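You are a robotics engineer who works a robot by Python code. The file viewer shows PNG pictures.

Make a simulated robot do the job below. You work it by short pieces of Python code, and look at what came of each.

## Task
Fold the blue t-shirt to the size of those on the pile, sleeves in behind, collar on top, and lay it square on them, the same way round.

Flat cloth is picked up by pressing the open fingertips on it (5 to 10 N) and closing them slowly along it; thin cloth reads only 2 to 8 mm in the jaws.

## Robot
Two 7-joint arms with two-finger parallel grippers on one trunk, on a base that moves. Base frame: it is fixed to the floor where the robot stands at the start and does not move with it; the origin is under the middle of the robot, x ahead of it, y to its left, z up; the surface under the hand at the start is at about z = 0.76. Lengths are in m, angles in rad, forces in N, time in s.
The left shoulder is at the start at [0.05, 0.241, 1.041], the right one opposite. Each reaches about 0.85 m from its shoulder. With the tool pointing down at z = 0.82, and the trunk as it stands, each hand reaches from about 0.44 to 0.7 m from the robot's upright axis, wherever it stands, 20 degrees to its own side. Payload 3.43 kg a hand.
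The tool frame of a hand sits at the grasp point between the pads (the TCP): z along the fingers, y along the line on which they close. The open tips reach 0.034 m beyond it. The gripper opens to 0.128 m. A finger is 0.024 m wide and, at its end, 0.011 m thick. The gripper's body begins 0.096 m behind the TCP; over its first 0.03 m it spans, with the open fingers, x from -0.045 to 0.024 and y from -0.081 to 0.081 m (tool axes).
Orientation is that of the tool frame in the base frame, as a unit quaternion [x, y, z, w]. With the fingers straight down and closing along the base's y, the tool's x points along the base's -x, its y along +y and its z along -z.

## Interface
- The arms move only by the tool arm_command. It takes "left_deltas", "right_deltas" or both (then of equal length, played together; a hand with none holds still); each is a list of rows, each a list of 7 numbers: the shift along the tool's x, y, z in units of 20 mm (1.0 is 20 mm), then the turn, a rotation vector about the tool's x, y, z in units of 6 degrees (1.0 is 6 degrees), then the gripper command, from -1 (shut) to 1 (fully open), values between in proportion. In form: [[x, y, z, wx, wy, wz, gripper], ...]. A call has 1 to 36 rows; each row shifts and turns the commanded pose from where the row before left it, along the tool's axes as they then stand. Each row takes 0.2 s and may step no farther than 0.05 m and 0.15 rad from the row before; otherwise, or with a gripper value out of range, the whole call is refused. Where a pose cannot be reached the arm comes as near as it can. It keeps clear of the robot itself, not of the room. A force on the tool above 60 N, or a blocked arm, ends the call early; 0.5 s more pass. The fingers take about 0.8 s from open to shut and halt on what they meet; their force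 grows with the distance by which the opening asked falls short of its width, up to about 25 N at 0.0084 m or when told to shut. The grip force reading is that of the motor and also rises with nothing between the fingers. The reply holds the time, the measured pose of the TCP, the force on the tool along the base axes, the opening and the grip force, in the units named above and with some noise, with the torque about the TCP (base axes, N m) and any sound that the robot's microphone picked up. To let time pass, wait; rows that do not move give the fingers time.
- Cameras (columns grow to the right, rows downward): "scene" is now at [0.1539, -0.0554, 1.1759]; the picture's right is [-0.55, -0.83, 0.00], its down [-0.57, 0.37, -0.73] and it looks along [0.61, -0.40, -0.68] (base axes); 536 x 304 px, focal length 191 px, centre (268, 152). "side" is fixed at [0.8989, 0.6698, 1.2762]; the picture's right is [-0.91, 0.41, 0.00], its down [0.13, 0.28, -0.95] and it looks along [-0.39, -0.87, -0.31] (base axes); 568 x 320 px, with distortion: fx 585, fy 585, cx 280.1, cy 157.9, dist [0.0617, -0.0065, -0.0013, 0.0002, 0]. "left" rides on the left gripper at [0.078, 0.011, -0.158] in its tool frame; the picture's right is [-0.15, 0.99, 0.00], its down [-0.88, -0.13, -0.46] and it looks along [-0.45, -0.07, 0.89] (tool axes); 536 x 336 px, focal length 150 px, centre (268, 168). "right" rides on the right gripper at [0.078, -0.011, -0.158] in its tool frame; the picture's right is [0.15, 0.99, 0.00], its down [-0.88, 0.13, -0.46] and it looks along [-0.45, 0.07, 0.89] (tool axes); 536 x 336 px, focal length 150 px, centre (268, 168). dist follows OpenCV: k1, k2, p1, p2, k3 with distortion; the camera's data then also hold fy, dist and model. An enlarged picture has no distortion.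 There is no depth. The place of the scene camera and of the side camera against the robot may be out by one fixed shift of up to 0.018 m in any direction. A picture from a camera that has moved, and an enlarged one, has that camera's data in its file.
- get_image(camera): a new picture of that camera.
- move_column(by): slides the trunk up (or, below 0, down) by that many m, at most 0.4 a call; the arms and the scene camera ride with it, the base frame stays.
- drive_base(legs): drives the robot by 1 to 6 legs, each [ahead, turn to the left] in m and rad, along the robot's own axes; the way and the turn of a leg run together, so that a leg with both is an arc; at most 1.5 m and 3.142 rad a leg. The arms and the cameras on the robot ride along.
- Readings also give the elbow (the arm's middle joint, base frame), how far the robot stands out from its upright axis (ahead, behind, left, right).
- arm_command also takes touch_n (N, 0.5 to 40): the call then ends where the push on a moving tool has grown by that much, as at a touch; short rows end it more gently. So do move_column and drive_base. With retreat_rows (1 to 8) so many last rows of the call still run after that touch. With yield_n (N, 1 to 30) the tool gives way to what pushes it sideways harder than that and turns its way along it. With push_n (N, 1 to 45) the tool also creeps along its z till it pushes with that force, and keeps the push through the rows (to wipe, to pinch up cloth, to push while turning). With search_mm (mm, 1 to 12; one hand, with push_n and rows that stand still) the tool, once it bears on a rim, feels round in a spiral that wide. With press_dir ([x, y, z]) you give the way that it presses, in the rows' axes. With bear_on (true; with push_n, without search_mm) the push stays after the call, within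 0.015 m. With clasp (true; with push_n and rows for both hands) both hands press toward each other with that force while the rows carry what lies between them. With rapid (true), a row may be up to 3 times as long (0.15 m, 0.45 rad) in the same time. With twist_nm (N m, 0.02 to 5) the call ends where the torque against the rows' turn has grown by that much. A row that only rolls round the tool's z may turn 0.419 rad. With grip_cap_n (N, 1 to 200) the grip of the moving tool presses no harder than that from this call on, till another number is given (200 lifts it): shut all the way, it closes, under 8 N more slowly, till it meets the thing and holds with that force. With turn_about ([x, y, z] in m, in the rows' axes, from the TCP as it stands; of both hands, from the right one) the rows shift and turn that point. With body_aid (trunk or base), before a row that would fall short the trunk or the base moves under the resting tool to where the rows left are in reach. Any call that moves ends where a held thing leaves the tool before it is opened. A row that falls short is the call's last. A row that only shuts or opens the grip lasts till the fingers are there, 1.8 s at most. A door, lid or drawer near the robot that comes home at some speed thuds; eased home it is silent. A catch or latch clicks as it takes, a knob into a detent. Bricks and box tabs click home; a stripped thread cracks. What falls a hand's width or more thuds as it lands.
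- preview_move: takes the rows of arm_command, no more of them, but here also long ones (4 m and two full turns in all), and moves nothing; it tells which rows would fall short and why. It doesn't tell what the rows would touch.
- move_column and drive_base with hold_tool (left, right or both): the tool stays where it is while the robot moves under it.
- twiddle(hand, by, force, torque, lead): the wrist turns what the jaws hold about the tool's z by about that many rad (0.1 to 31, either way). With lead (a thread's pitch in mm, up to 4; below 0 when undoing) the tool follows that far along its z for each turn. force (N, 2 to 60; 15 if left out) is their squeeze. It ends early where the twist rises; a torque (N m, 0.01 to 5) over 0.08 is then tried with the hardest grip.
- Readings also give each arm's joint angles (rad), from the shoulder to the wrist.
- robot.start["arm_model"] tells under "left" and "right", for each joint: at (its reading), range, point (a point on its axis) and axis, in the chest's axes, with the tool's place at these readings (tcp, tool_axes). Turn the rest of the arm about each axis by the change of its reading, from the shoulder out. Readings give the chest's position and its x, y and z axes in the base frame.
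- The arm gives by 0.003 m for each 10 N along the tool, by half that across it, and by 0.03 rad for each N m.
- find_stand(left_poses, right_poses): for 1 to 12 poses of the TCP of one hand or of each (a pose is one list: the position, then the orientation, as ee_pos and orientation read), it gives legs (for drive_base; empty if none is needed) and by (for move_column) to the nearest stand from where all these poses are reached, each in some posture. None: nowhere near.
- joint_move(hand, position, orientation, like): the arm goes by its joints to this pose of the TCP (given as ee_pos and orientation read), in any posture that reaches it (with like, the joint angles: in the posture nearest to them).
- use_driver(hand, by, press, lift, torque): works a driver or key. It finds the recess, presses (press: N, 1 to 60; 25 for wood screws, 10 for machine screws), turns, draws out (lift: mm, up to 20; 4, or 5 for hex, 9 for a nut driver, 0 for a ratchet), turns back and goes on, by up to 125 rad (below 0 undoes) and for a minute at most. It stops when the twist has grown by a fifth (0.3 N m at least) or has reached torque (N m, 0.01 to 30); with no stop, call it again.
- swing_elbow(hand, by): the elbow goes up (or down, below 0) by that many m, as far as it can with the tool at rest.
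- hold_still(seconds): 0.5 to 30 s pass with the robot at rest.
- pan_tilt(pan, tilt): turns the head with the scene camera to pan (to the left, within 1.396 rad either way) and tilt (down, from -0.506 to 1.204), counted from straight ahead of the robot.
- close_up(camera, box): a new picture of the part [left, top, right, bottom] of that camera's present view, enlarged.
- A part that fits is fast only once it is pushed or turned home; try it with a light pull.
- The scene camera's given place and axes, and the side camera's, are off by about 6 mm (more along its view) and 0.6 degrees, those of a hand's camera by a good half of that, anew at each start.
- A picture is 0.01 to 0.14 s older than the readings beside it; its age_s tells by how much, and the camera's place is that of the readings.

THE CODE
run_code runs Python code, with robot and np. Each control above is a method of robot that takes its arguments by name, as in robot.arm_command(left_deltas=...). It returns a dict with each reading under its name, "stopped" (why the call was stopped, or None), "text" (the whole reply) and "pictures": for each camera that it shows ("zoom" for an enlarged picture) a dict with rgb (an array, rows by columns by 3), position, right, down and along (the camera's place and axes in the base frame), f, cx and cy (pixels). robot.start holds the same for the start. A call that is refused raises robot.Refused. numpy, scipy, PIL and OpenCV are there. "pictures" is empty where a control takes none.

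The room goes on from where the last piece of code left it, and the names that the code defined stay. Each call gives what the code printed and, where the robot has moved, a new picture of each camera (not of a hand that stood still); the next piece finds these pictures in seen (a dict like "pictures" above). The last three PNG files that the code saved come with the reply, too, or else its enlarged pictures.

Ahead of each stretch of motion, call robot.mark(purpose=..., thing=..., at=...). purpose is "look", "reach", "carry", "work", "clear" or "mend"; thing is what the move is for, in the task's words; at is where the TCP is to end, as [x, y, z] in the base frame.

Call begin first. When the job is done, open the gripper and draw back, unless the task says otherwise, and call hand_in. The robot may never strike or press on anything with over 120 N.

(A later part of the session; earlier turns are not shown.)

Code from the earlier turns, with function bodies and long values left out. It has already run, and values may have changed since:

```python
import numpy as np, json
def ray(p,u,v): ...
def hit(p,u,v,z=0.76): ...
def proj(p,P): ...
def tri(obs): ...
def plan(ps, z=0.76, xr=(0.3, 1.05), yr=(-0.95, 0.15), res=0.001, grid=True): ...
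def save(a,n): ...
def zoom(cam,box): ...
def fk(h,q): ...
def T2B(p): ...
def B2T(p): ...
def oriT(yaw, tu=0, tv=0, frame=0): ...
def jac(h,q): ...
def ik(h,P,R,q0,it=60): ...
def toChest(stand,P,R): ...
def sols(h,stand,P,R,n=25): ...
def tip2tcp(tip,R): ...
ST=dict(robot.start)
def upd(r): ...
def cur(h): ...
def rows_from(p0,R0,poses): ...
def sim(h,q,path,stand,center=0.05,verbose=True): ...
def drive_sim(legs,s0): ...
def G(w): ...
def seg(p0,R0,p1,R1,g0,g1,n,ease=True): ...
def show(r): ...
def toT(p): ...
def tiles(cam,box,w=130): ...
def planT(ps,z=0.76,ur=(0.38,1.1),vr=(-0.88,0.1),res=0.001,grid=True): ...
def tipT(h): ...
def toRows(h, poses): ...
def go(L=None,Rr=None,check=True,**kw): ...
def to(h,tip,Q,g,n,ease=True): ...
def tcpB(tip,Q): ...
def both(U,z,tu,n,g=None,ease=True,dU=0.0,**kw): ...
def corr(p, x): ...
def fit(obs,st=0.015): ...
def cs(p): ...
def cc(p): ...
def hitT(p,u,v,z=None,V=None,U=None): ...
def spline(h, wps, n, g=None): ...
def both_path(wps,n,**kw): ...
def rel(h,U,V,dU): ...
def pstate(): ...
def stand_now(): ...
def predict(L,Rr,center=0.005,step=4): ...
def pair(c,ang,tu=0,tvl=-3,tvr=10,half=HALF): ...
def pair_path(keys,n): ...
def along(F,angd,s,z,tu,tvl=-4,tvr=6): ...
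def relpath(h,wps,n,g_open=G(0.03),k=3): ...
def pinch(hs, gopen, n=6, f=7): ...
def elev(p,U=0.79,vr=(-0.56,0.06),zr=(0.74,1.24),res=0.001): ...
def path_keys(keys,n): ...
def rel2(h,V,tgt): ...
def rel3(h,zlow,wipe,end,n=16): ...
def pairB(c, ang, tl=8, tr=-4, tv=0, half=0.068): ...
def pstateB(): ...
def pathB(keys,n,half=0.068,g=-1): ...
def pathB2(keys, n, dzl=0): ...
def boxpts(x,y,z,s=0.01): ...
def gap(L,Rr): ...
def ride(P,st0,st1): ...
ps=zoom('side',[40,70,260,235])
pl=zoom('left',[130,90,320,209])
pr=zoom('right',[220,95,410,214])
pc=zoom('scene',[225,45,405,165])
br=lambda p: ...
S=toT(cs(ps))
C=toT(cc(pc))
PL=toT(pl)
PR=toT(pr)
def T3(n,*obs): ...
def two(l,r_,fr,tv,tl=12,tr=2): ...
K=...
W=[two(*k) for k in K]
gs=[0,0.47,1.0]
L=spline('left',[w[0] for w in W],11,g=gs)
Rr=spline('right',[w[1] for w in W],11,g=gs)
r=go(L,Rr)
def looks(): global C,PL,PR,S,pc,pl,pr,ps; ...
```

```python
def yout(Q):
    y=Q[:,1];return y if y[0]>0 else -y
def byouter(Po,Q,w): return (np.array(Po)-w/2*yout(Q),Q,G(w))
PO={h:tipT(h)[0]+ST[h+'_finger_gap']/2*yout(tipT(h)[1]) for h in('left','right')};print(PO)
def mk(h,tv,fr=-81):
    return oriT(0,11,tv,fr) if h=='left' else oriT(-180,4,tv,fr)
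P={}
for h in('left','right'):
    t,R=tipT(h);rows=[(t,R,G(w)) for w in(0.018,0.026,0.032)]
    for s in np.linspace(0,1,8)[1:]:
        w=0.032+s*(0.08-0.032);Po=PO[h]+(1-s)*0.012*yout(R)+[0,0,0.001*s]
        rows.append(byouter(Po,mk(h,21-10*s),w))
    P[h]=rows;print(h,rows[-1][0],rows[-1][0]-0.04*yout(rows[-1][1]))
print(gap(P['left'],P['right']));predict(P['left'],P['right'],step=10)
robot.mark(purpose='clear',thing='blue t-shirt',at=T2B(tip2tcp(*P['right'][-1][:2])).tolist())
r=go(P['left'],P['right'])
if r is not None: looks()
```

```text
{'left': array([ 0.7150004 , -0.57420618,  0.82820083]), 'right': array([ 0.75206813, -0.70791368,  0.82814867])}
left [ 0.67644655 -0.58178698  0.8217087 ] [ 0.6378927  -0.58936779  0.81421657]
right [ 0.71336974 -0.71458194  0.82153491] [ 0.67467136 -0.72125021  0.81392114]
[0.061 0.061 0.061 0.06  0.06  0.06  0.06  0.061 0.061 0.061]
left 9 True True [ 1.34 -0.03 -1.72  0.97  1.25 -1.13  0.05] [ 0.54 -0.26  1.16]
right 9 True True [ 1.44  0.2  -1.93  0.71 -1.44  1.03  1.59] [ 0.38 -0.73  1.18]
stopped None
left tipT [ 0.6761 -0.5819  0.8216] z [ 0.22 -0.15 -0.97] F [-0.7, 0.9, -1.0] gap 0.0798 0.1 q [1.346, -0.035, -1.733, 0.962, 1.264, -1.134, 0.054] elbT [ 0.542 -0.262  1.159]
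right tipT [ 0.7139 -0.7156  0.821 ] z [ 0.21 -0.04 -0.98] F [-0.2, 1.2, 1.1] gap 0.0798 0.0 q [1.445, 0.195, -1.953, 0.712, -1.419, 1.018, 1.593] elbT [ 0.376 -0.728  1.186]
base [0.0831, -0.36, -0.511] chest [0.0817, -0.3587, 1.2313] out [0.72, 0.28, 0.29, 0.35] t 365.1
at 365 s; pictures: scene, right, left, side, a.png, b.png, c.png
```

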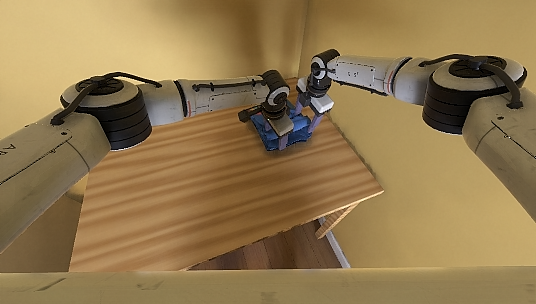

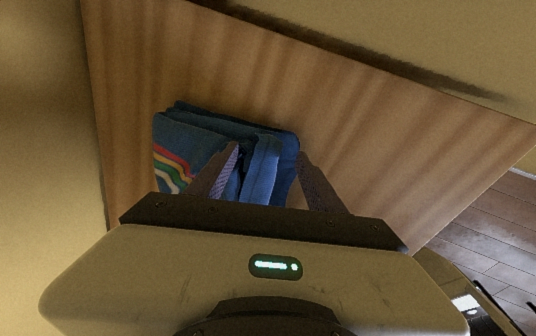

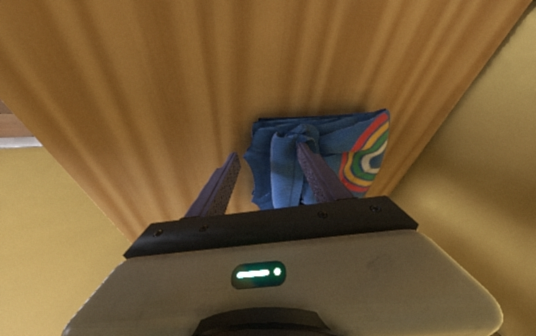

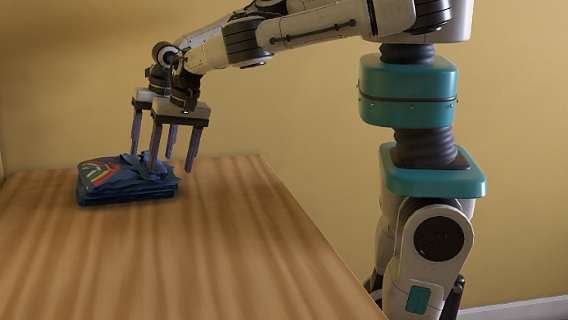

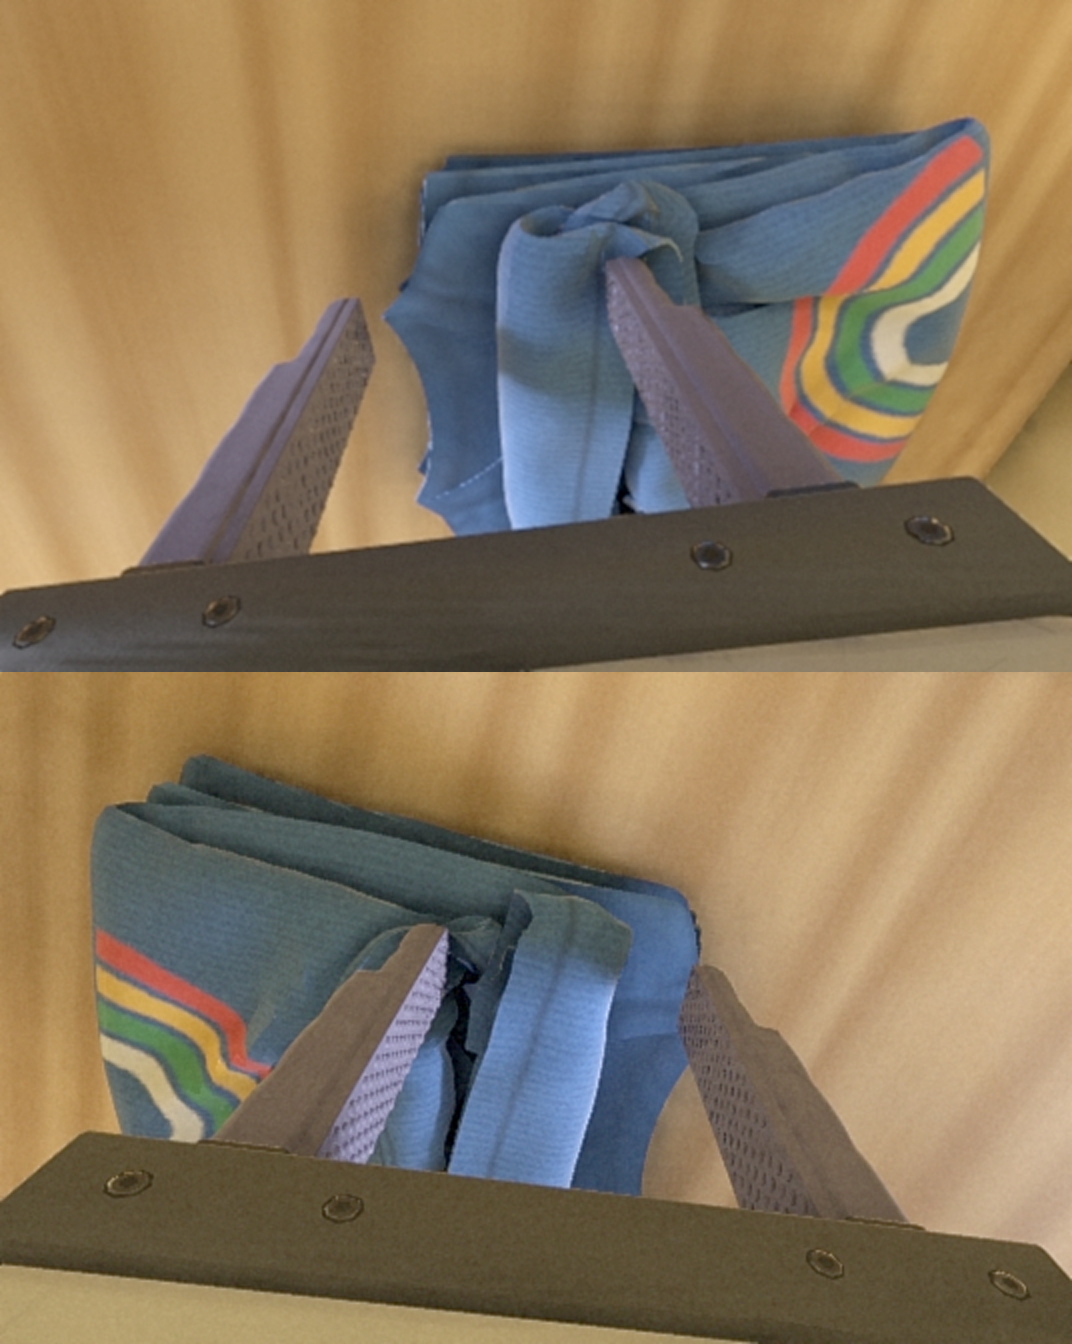

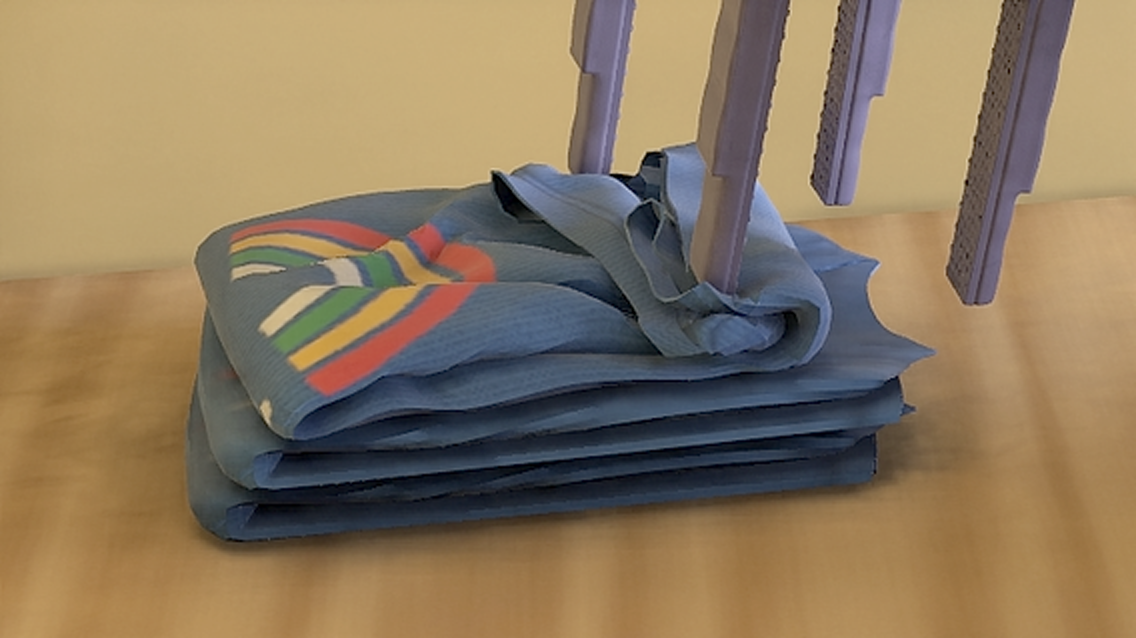

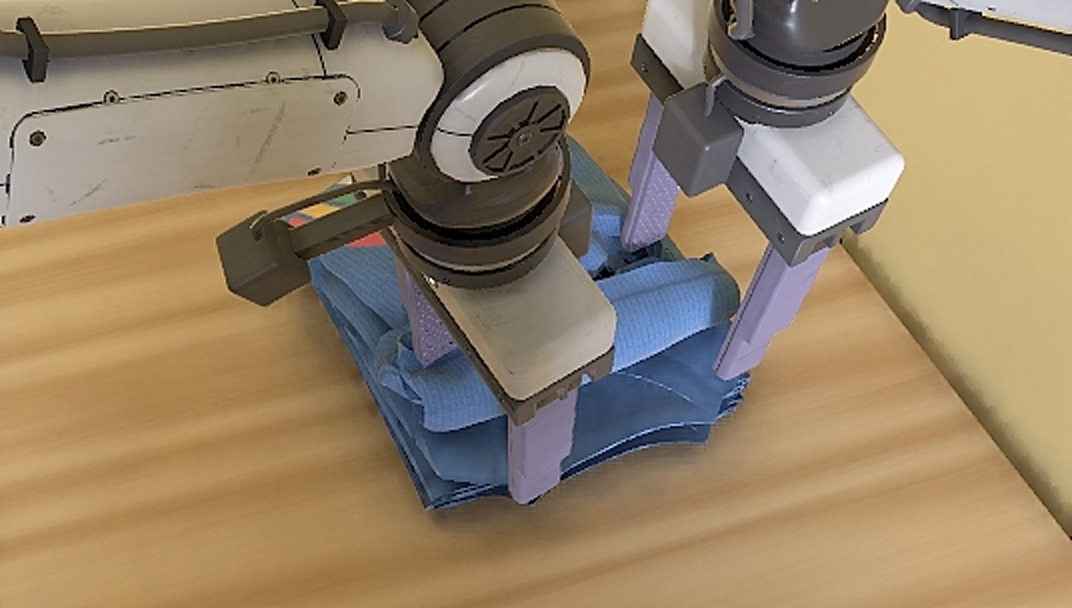

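```python
def sweep(dU,dz,tv0,tv1,n,hs=('left','right'),dV=None,w=0.08):
    P={}
    for h in hs:
        t,R=tipT(h);Po=t+ST[h+'_finger_gap']/2*yout(R);rows=[]
        d=np.array([dU[h],dU[h]*0.06 if dV is None else dV[h],dz[h]])
        for s in np.linspace(0,1,n+1)[1:]:
            s=0.6*s+0.4*(3*s*s-2*s**3)
            rows.append(byouter(Po+s*d,mk(h,tv0+(tv1-tv0)*s,-82),w))
        P[h]=rows;print(h,'outer from',Po.round(4),'to',(Po+d).round(4))
    return P
P=sweep({'left':-0.042,'right':-0.046},{'left':-0.005,'right':-0.008},11,2,8)
print(gap(P['left'],P['right']));predict(P['left'],P['right'],step=8)
robot.mark(purpose='work',thing='collar end of the blue t-shirt',at=T2B(tip2tcp(*P['right'][-1][:2])).tolist())
r=go(P['left'],P['right'])
def looks(lb=[200,80,460,243],rb=[90,70,350,233]):
    global ps,pl,pr,pc,S,C,PL,PR
    ps=zoom('side',[55,130,205,220]);pl=zoom('left',lb);pr=zoom('right',rb);pc=zoom('scene',[215,80,350,165])
    S=toT(cs(ps));C=toT(cc(pc));PL=toT(pl);PR=toT(pr)
    save(np.vstack([br(pl),br(pr)]),'a.png');save(br(ps),'b.png');save(br(pc),'c.png')
if r is not None: looks()
```

```text
left outer from [ 0.7145 -0.5743  0.8291] to [ 0.6725 -0.5768  0.8241]
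right outer from [ 0.7525 -0.709   0.8288] to [ 0.7065 -0.7117  0.8208]
[0.062 0.063 0.063 0.063 0.063 0.064 0.064 0.064]
left 7 True True [ 1.32  0.01 -1.65  1.03  1.36 -1.17 -0.03] [ 0.54 -0.25  1.15]
right 7 True True [ 1.46  0.22 -1.95  0.78 -1.43  1.18  1.65] [ 0.37 -0.73  1.19]
stopped None
left tipT [ 0.633  -0.5821  0.8228] z [ 0.06 -0.18 -0.98] F [0.2, 1.0, -0.4] gap 0.0798 0.0 q [1.319, 0.016, -1.66, 1.033, 1.368, -1.171, -0.026] elbT [ 0.546 -0.247  1.152]
right tipT [ 0.667  -0.7168  0.8198] z [ 0.05 -0.06 -1.  ] F [2.4, 0.3, 1.6] gap 0.0798 0.0 q [1.47, 0.213, -1.979, 0.773, -1.4, 1.171, 1.644] elbT [ 0.374 -0.733  1.192]
base [0.0831, -0.36, -0.511] chest [0.0817, -0.3587, 1.2313] out [0.68, 0.28, 0.29, 0.36] t 367.0
at 368 s; pictures: scene, right, left, side, a.png, b.png, c.png
```

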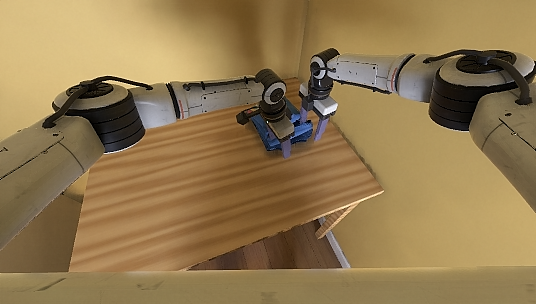

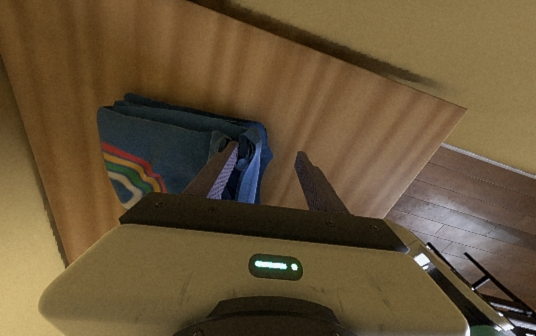

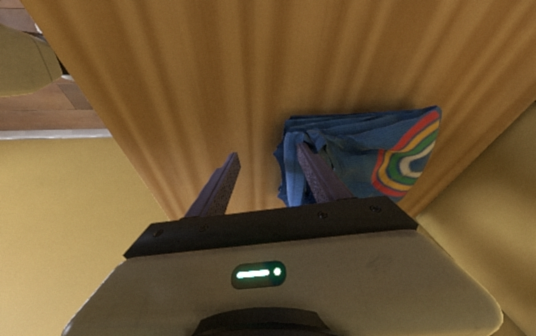

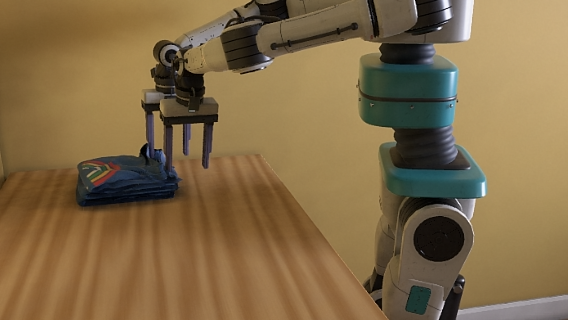

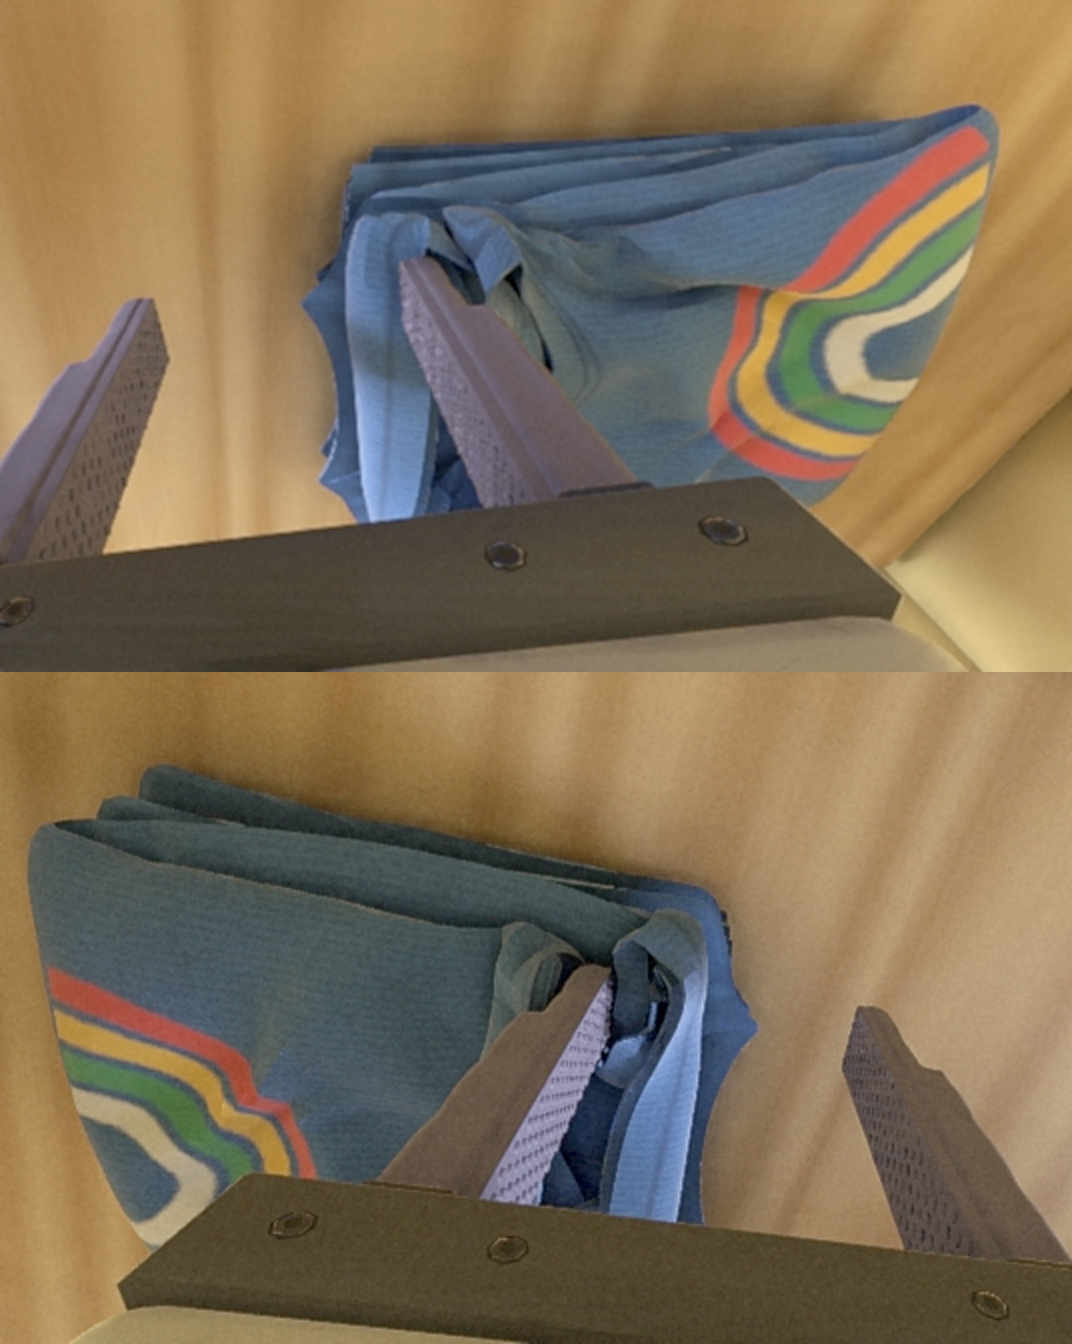

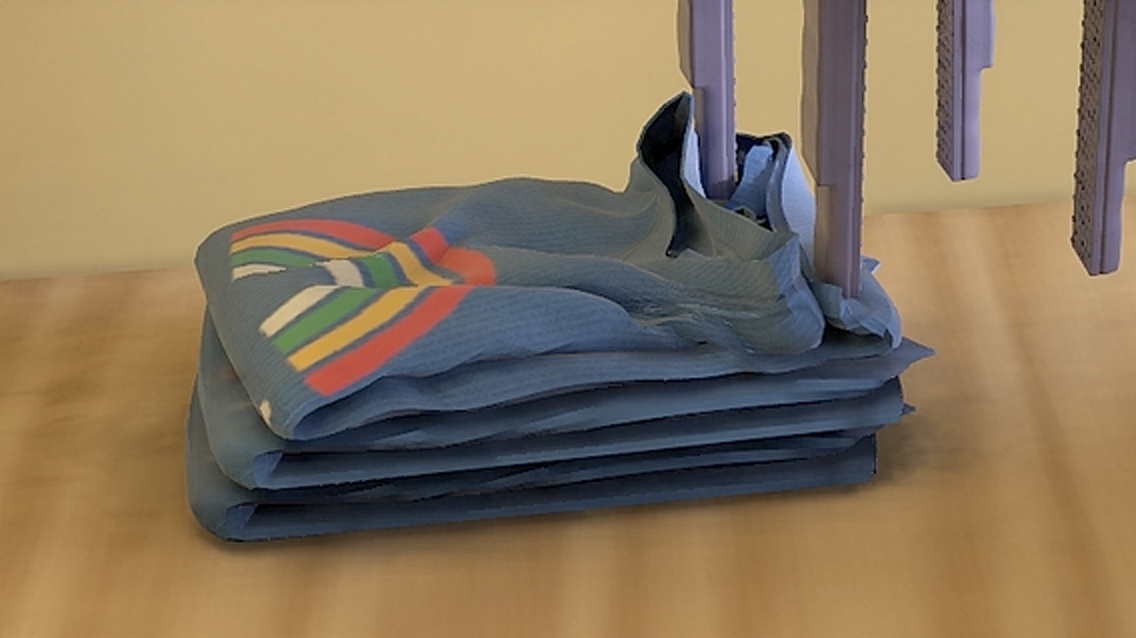

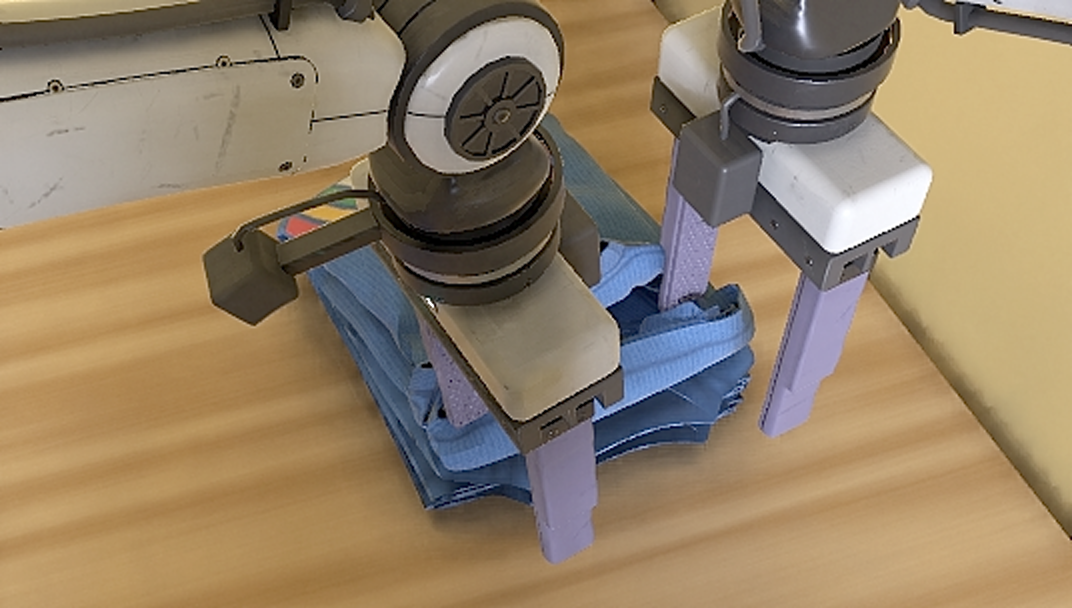

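```python
P=sweep({'left':-0.050,'right':-0.052},{'left':-0.010,'right':-0.005},2,-8,9)
print(gap(P['left'],P['right']));predict(P['left'],P['right'],step=9)
robot.mark(purpose='work',thing='collar end of the blue t-shirt',at=T2B(tip2tcp(*P['right'][-1][:2])).tolist())
r=go(P['left'],P['right'])
if r is not None: looks([250,70,510,233],[40,60,300,223])
```

```text
left outer from [ 0.6725 -0.5765  0.8242] to [ 0.6225 -0.5795  0.8142]
right outer from [ 0.7065 -0.7112  0.8212] to [ 0.6545 -0.7144  0.8162]
[0.064 0.064 0.064 0.064 0.064 0.064 0.063 0.063 0.063]
left 8 True True [ 1.27  0.03 -1.59  1.06  1.47 -1.22 -0.09] [ 0.54 -0.24  1.14]
right 8 True True [ 1.48  0.24 -1.98  0.83 -1.4   1.34  1.68] [ 0.37 -0.74  1.19]
stopped None
left tipT [ 0.5832 -0.5845  0.8197] z [-0.11 -0.21 -0.97] F [-0.2, 0.4, -0.2] gap 0.0798 0.1 q [1.283, 0.035, -1.614, 1.066, 1.494, -1.199, -0.082] elbT [ 0.546 -0.24   1.141]
right tipT [ 0.6151 -0.7192  0.822 ] z [-0.13 -0.09 -0.99] F [0.7, -0.7, 1.3] gap 0.0798 0.1 q [1.485, 0.223, -2.005, 0.815, -1.368, 1.339, 1.669] elbT [ 0.374 -0.735  1.196]
base [0.0831, -0.36, -0.511] chest [0.0817, -0.3587, 1.2305] out [0.66, 0.28, 0.3, 0.36] t 370.4
at 371 s; pictures: scene, right, left, side, a.png, b.png, c.png
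```

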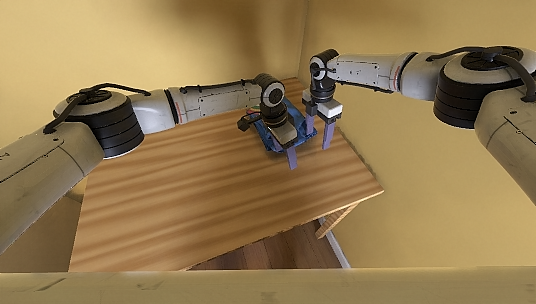

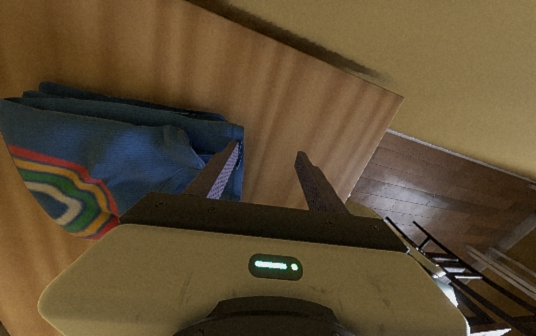

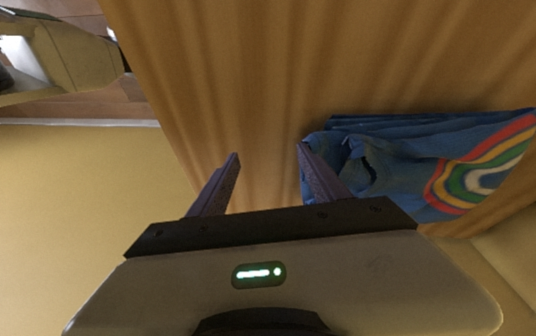

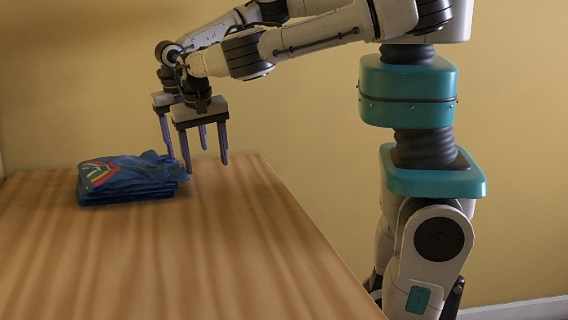

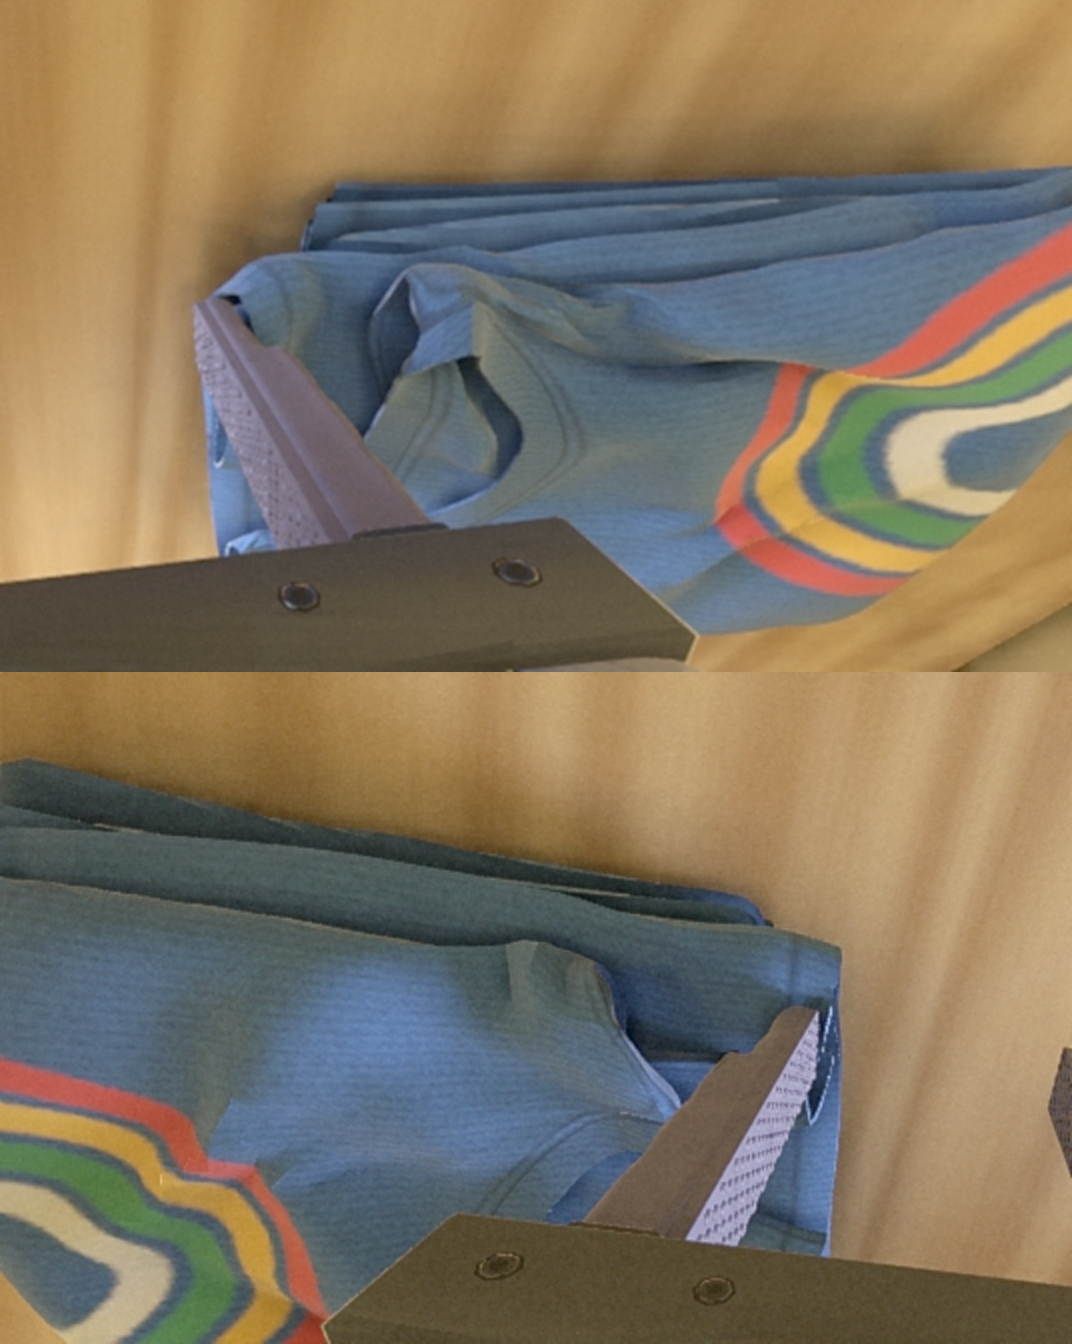

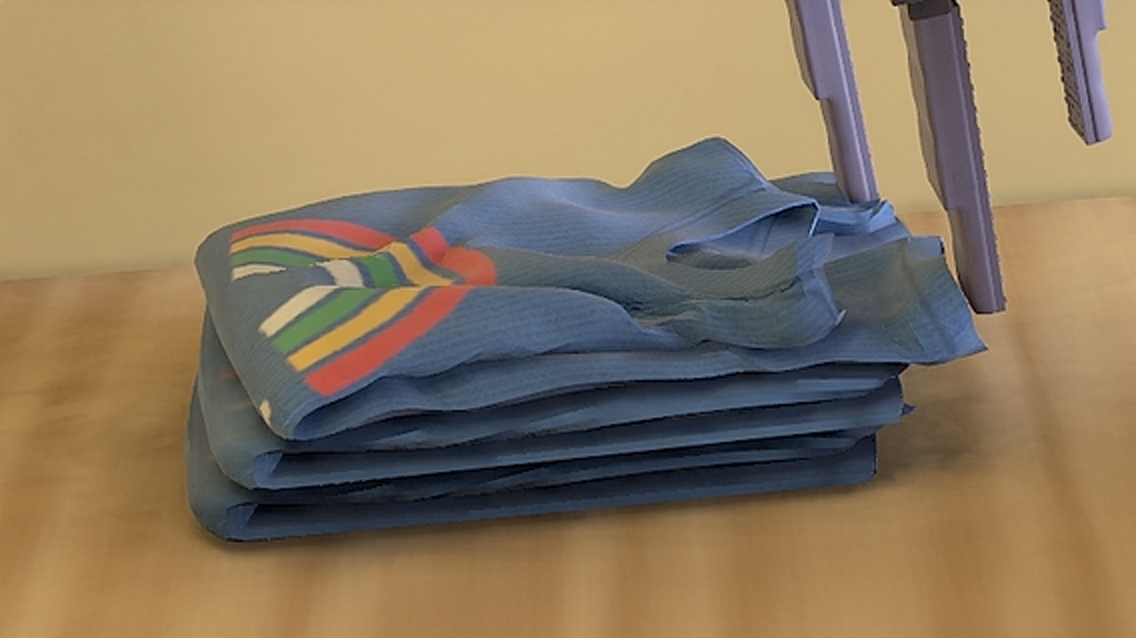

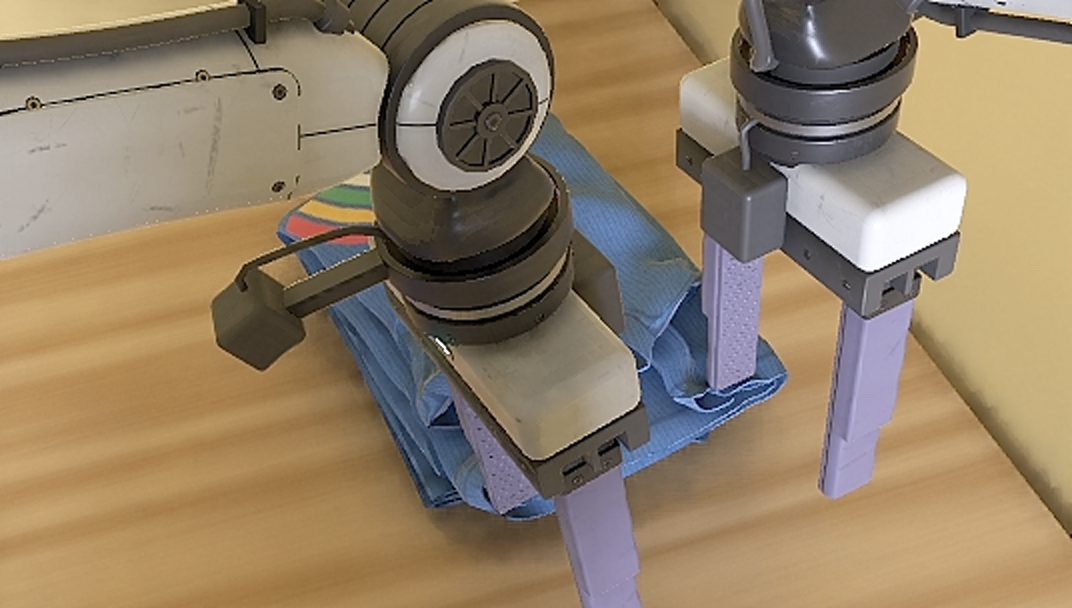

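```python
L=spline('left',[((0.583,-0.575,0.86),oriT(0,11,-4,-82)),((0.60,-0.47,0.95),oriT(0,8,10,-84))],9)
Rr=spline('right',[((0.612,-0.718,0.865),oriT(-180,4,-4,-82)),((0.67,-0.70,0.97),oriT(-180,4,8,-84))],9)
print(gap(L,Rr));predict(L,Rr,step=3)
robot.mark(purpose='clear',thing='blue t-shirt',at=T2B(tip2tcp(*Rr[-1][:2])).tolist())
r=go(L,Rr)
if r is not None: looks([250,110,450,236],[130,70,330,196])
```

```text
[0.065 0.068 0.074 0.084 0.096 0.111 0.127 0.142 0.153]
left 2 True True [ 1.38  0.1  -1.61  1.28  1.44 -1.27  0.09] [ 0.56 -0.22  1.17]
left 5 True True [ 1.5   0.24 -1.62  1.56  1.39 -1.37  0.24] [ 0.57 -0.18  1.21]
left 8 True True [ 1.57  0.38 -1.63  1.77  1.35 -1.43  0.3 ] [ 0.58 -0.14  1.23]
right 2 True True [ 1.6   0.37 -1.97  1.1  -1.42  1.32  1.8 ] [ 0.35 -0.77  1.23]
right 5 True True [ 1.7   0.43 -1.91  1.21 -1.44  1.32  1.86] [ 0.34 -0.79  1.26]
right 8 True True [ 1.73  0.39 -1.85  1.14 -1.45  1.32  1.85] [ 0.35 -0.78  1.27]
stopped None
left tipT [ 0.6006 -0.4696  0.9494] z [ 0.18 -0.12 -0.98] F [-0.3, -0.4, -0.2] gap 0.0798 0.2 q [1.585, 0.387, -1.649, 1.775, 1.363, -1.408, 0.305] elbT [ 0.58  -0.138  1.235]
right tipT [ 0.6698 -0.6994  0.9703] z [ 0.14 -0.05 -0.99] F [-1.3, -0.4, 0.2] gap 0.0798 0.0 q [1.773, 0.363, -1.941, 1.129, -1.37, 1.278, 1.834] elbT [ 0.347 -0.77   1.285]
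base [0.0831, -0.36, -0.511] chest [0.0817, -0.3587, 1.2323] out [0.67, 0.28, 0.39, 0.41] t 373.0
at 373 s; pictures: scene, right, left, side, a.png, b.png, c.png
```

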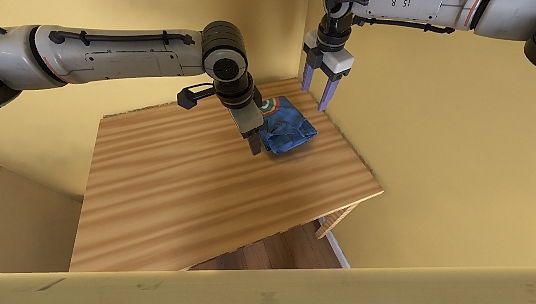

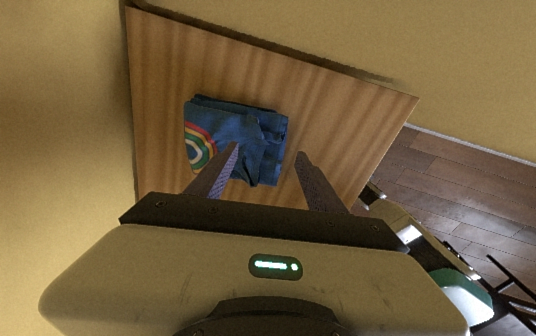

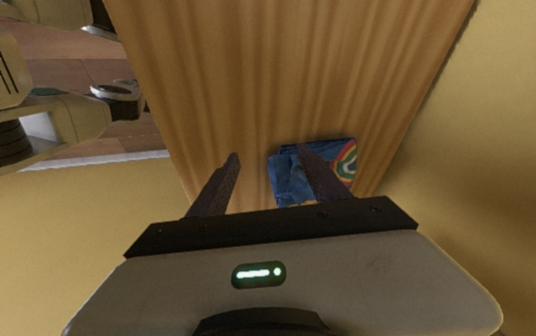

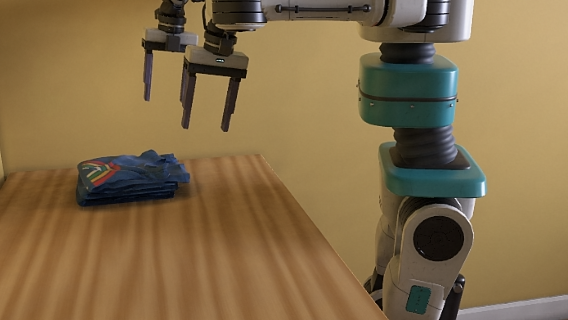

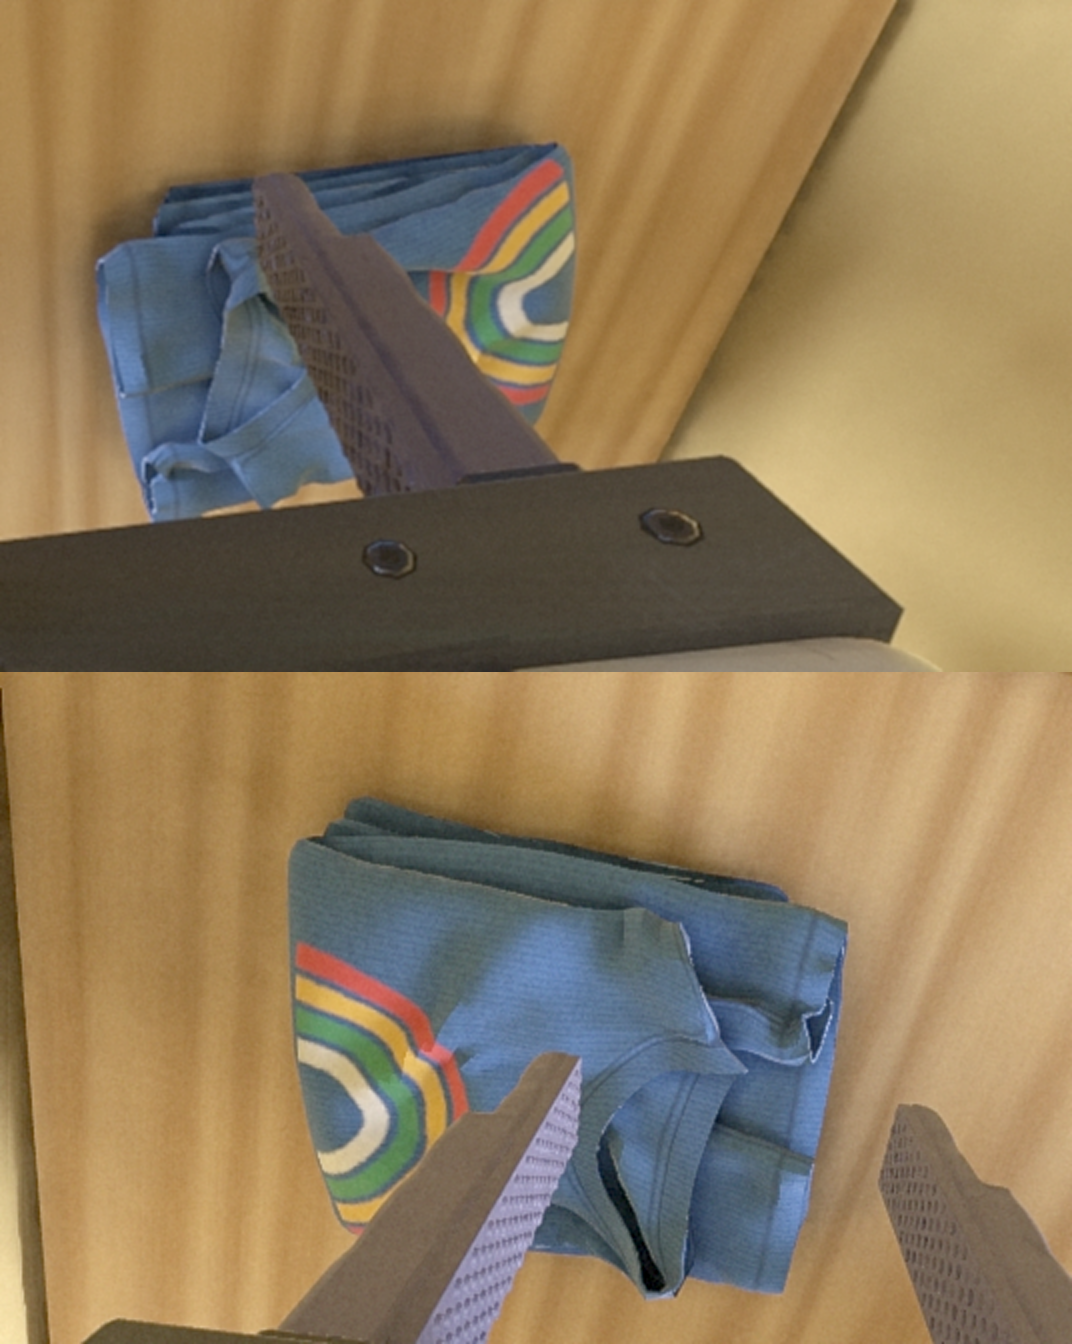

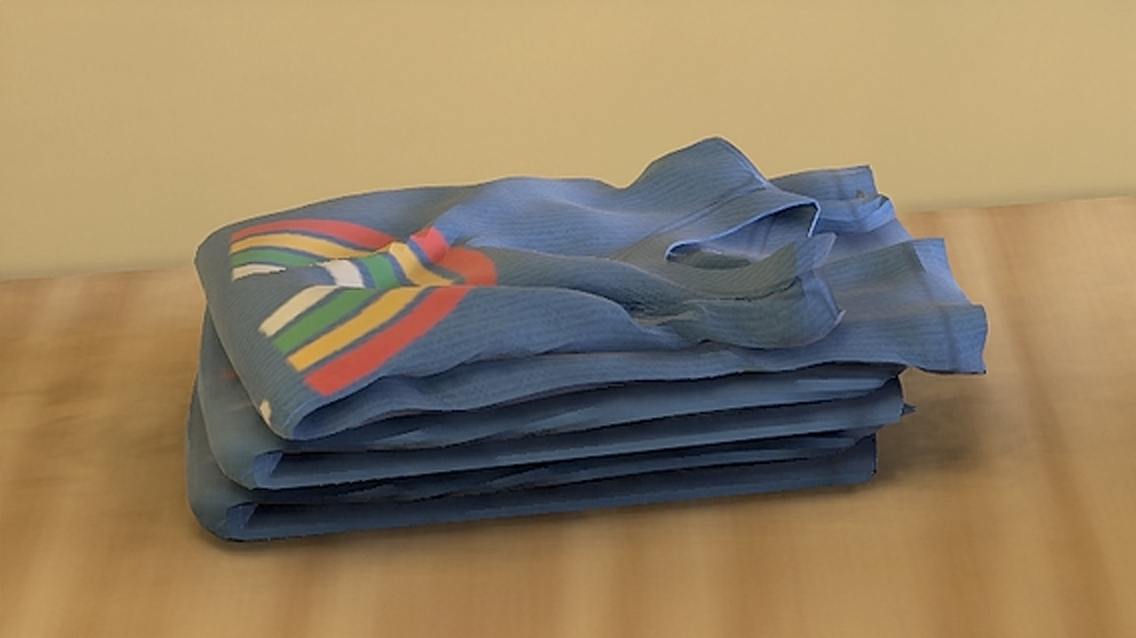

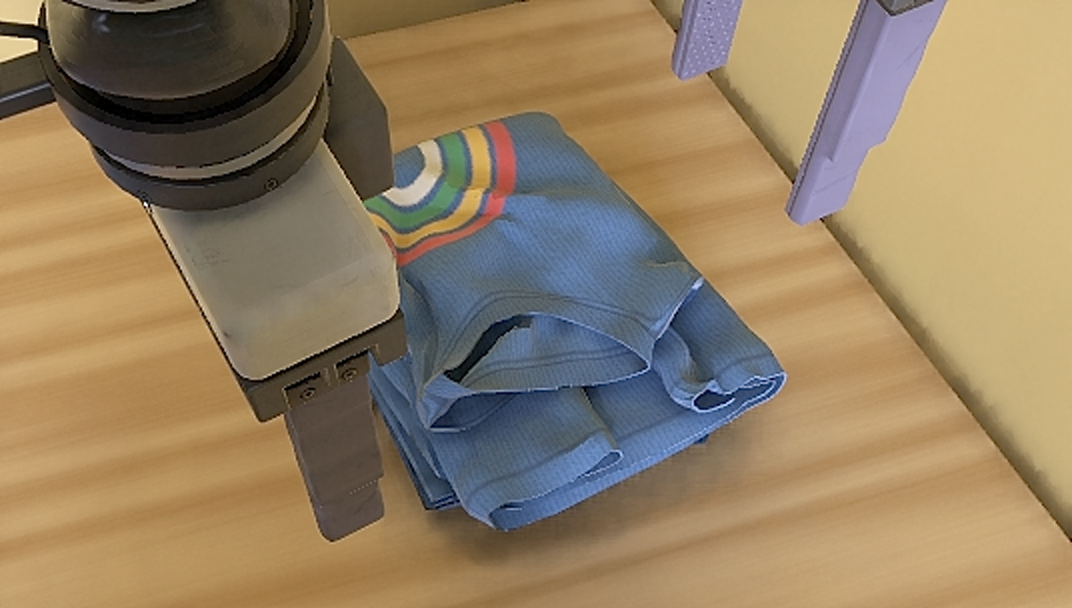

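```python
o=672
hl=T3('hem left corner',(S,986,368),(PL,98,263),(PR,783,1293-o),(C,503,530))
hr=T3('hem right corner',(S,868,167),(PR,847,922-o),(C,786,376))
fl=T3('fold left corner',(S,280,430),(PL,568,150))
frr=T3('fold right corner',(S,198,250),(PR,296,845-o),(C,548,114))
nr=T3('neck tip R',(S,820,205),(PL,198,443),(PR,747,1071-o),(C,651,368))
sr=T3('shoulder R',(S,718,138),(PR,682,924-o),(C,702,279))
nl=T3('shoulder L',(S,843,312),(PL,210,262),(C,430,430))
T3('collar front V',(S,668,252),(PR,600,1140-o),(C,520,312))
print('length L',np.linalg.norm((fl-hl)[:2]),'R',np.linalg.norm((frr-hr)[:2]),'w fold',np.linalg.norm((fl-frr)[:2]),'w hem',np.linalg.norm((hl-hr)[:2]))
print('centre',(hl+hr+fl+frr)/4,'axis',np.degrees(np.arctan2(*((fl+frr-hl-hr)[[1,0]]))))
a=planT([pr],z=0.808,ur=(0.58,0.94),vr=(-0.82,-0.46),res=0.0005);b=planT([cc(pc)],z=0.808,ur=(0.58,0.94),vr=(-0.82,-0.46),res=0.0005)
save(np.hstack([a,b]),'a.png')
```

```text
hem left corner [ 0.6265 -0.5655  0.795 ] [0.0043 0.0044 0.0061 0.0045]
hem right corner [ 0.6526 -0.7424  0.8114] [0.0022 0.0026 0.0031]
fold left corner [ 0.8598 -0.5286  0.8051] [0.0022 0.0022]
fold right corner [ 0.8937 -0.7085  0.8107] [0.001  0.0014 0.0017]
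neck tip R [ 0.6754 -0.6732  0.8209] [0.0011 0.0022 0.0014 0.0027]
shoulder R [ 0.7128 -0.7227  0.8331] [0.0059 0.0063 0.0052]
shoulder L [ 0.6755 -0.5538  0.8213] [0.002  0.0061 0.0048]
collar front V [ 0.7322 -0.6222  0.8234] [0.0016 0.0015 0.0012]
length L 0.23630037137653478 R 0.24351382098965288 w fold 0.18307993138071446 w hem 0.17879949835997985
centre [ 0.75815332 -0.63625184  0.80555848] axis 8.490258705063695
at 373 s; pictures: a.png
```

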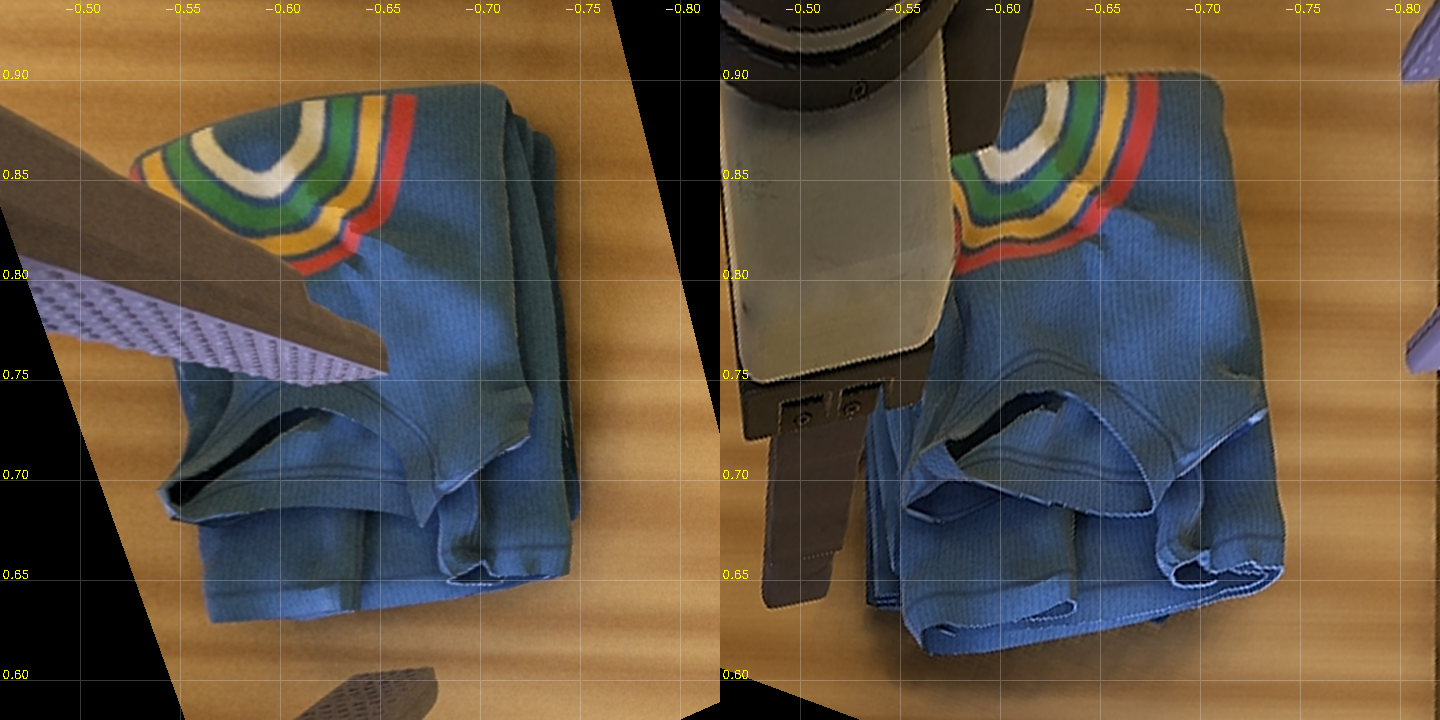

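```python
p1=zoom('scene',[255,105,325,155]);p2=zoom('side',[125,142,200,190]);p3=zoom('right',[215,100,305,190])
save(br(p1),'a.png');save(br(p2),'b.png');save(br(p3),'c.png')
```

```text
at 373 s; pictures: a.png, b.png, c.png
```

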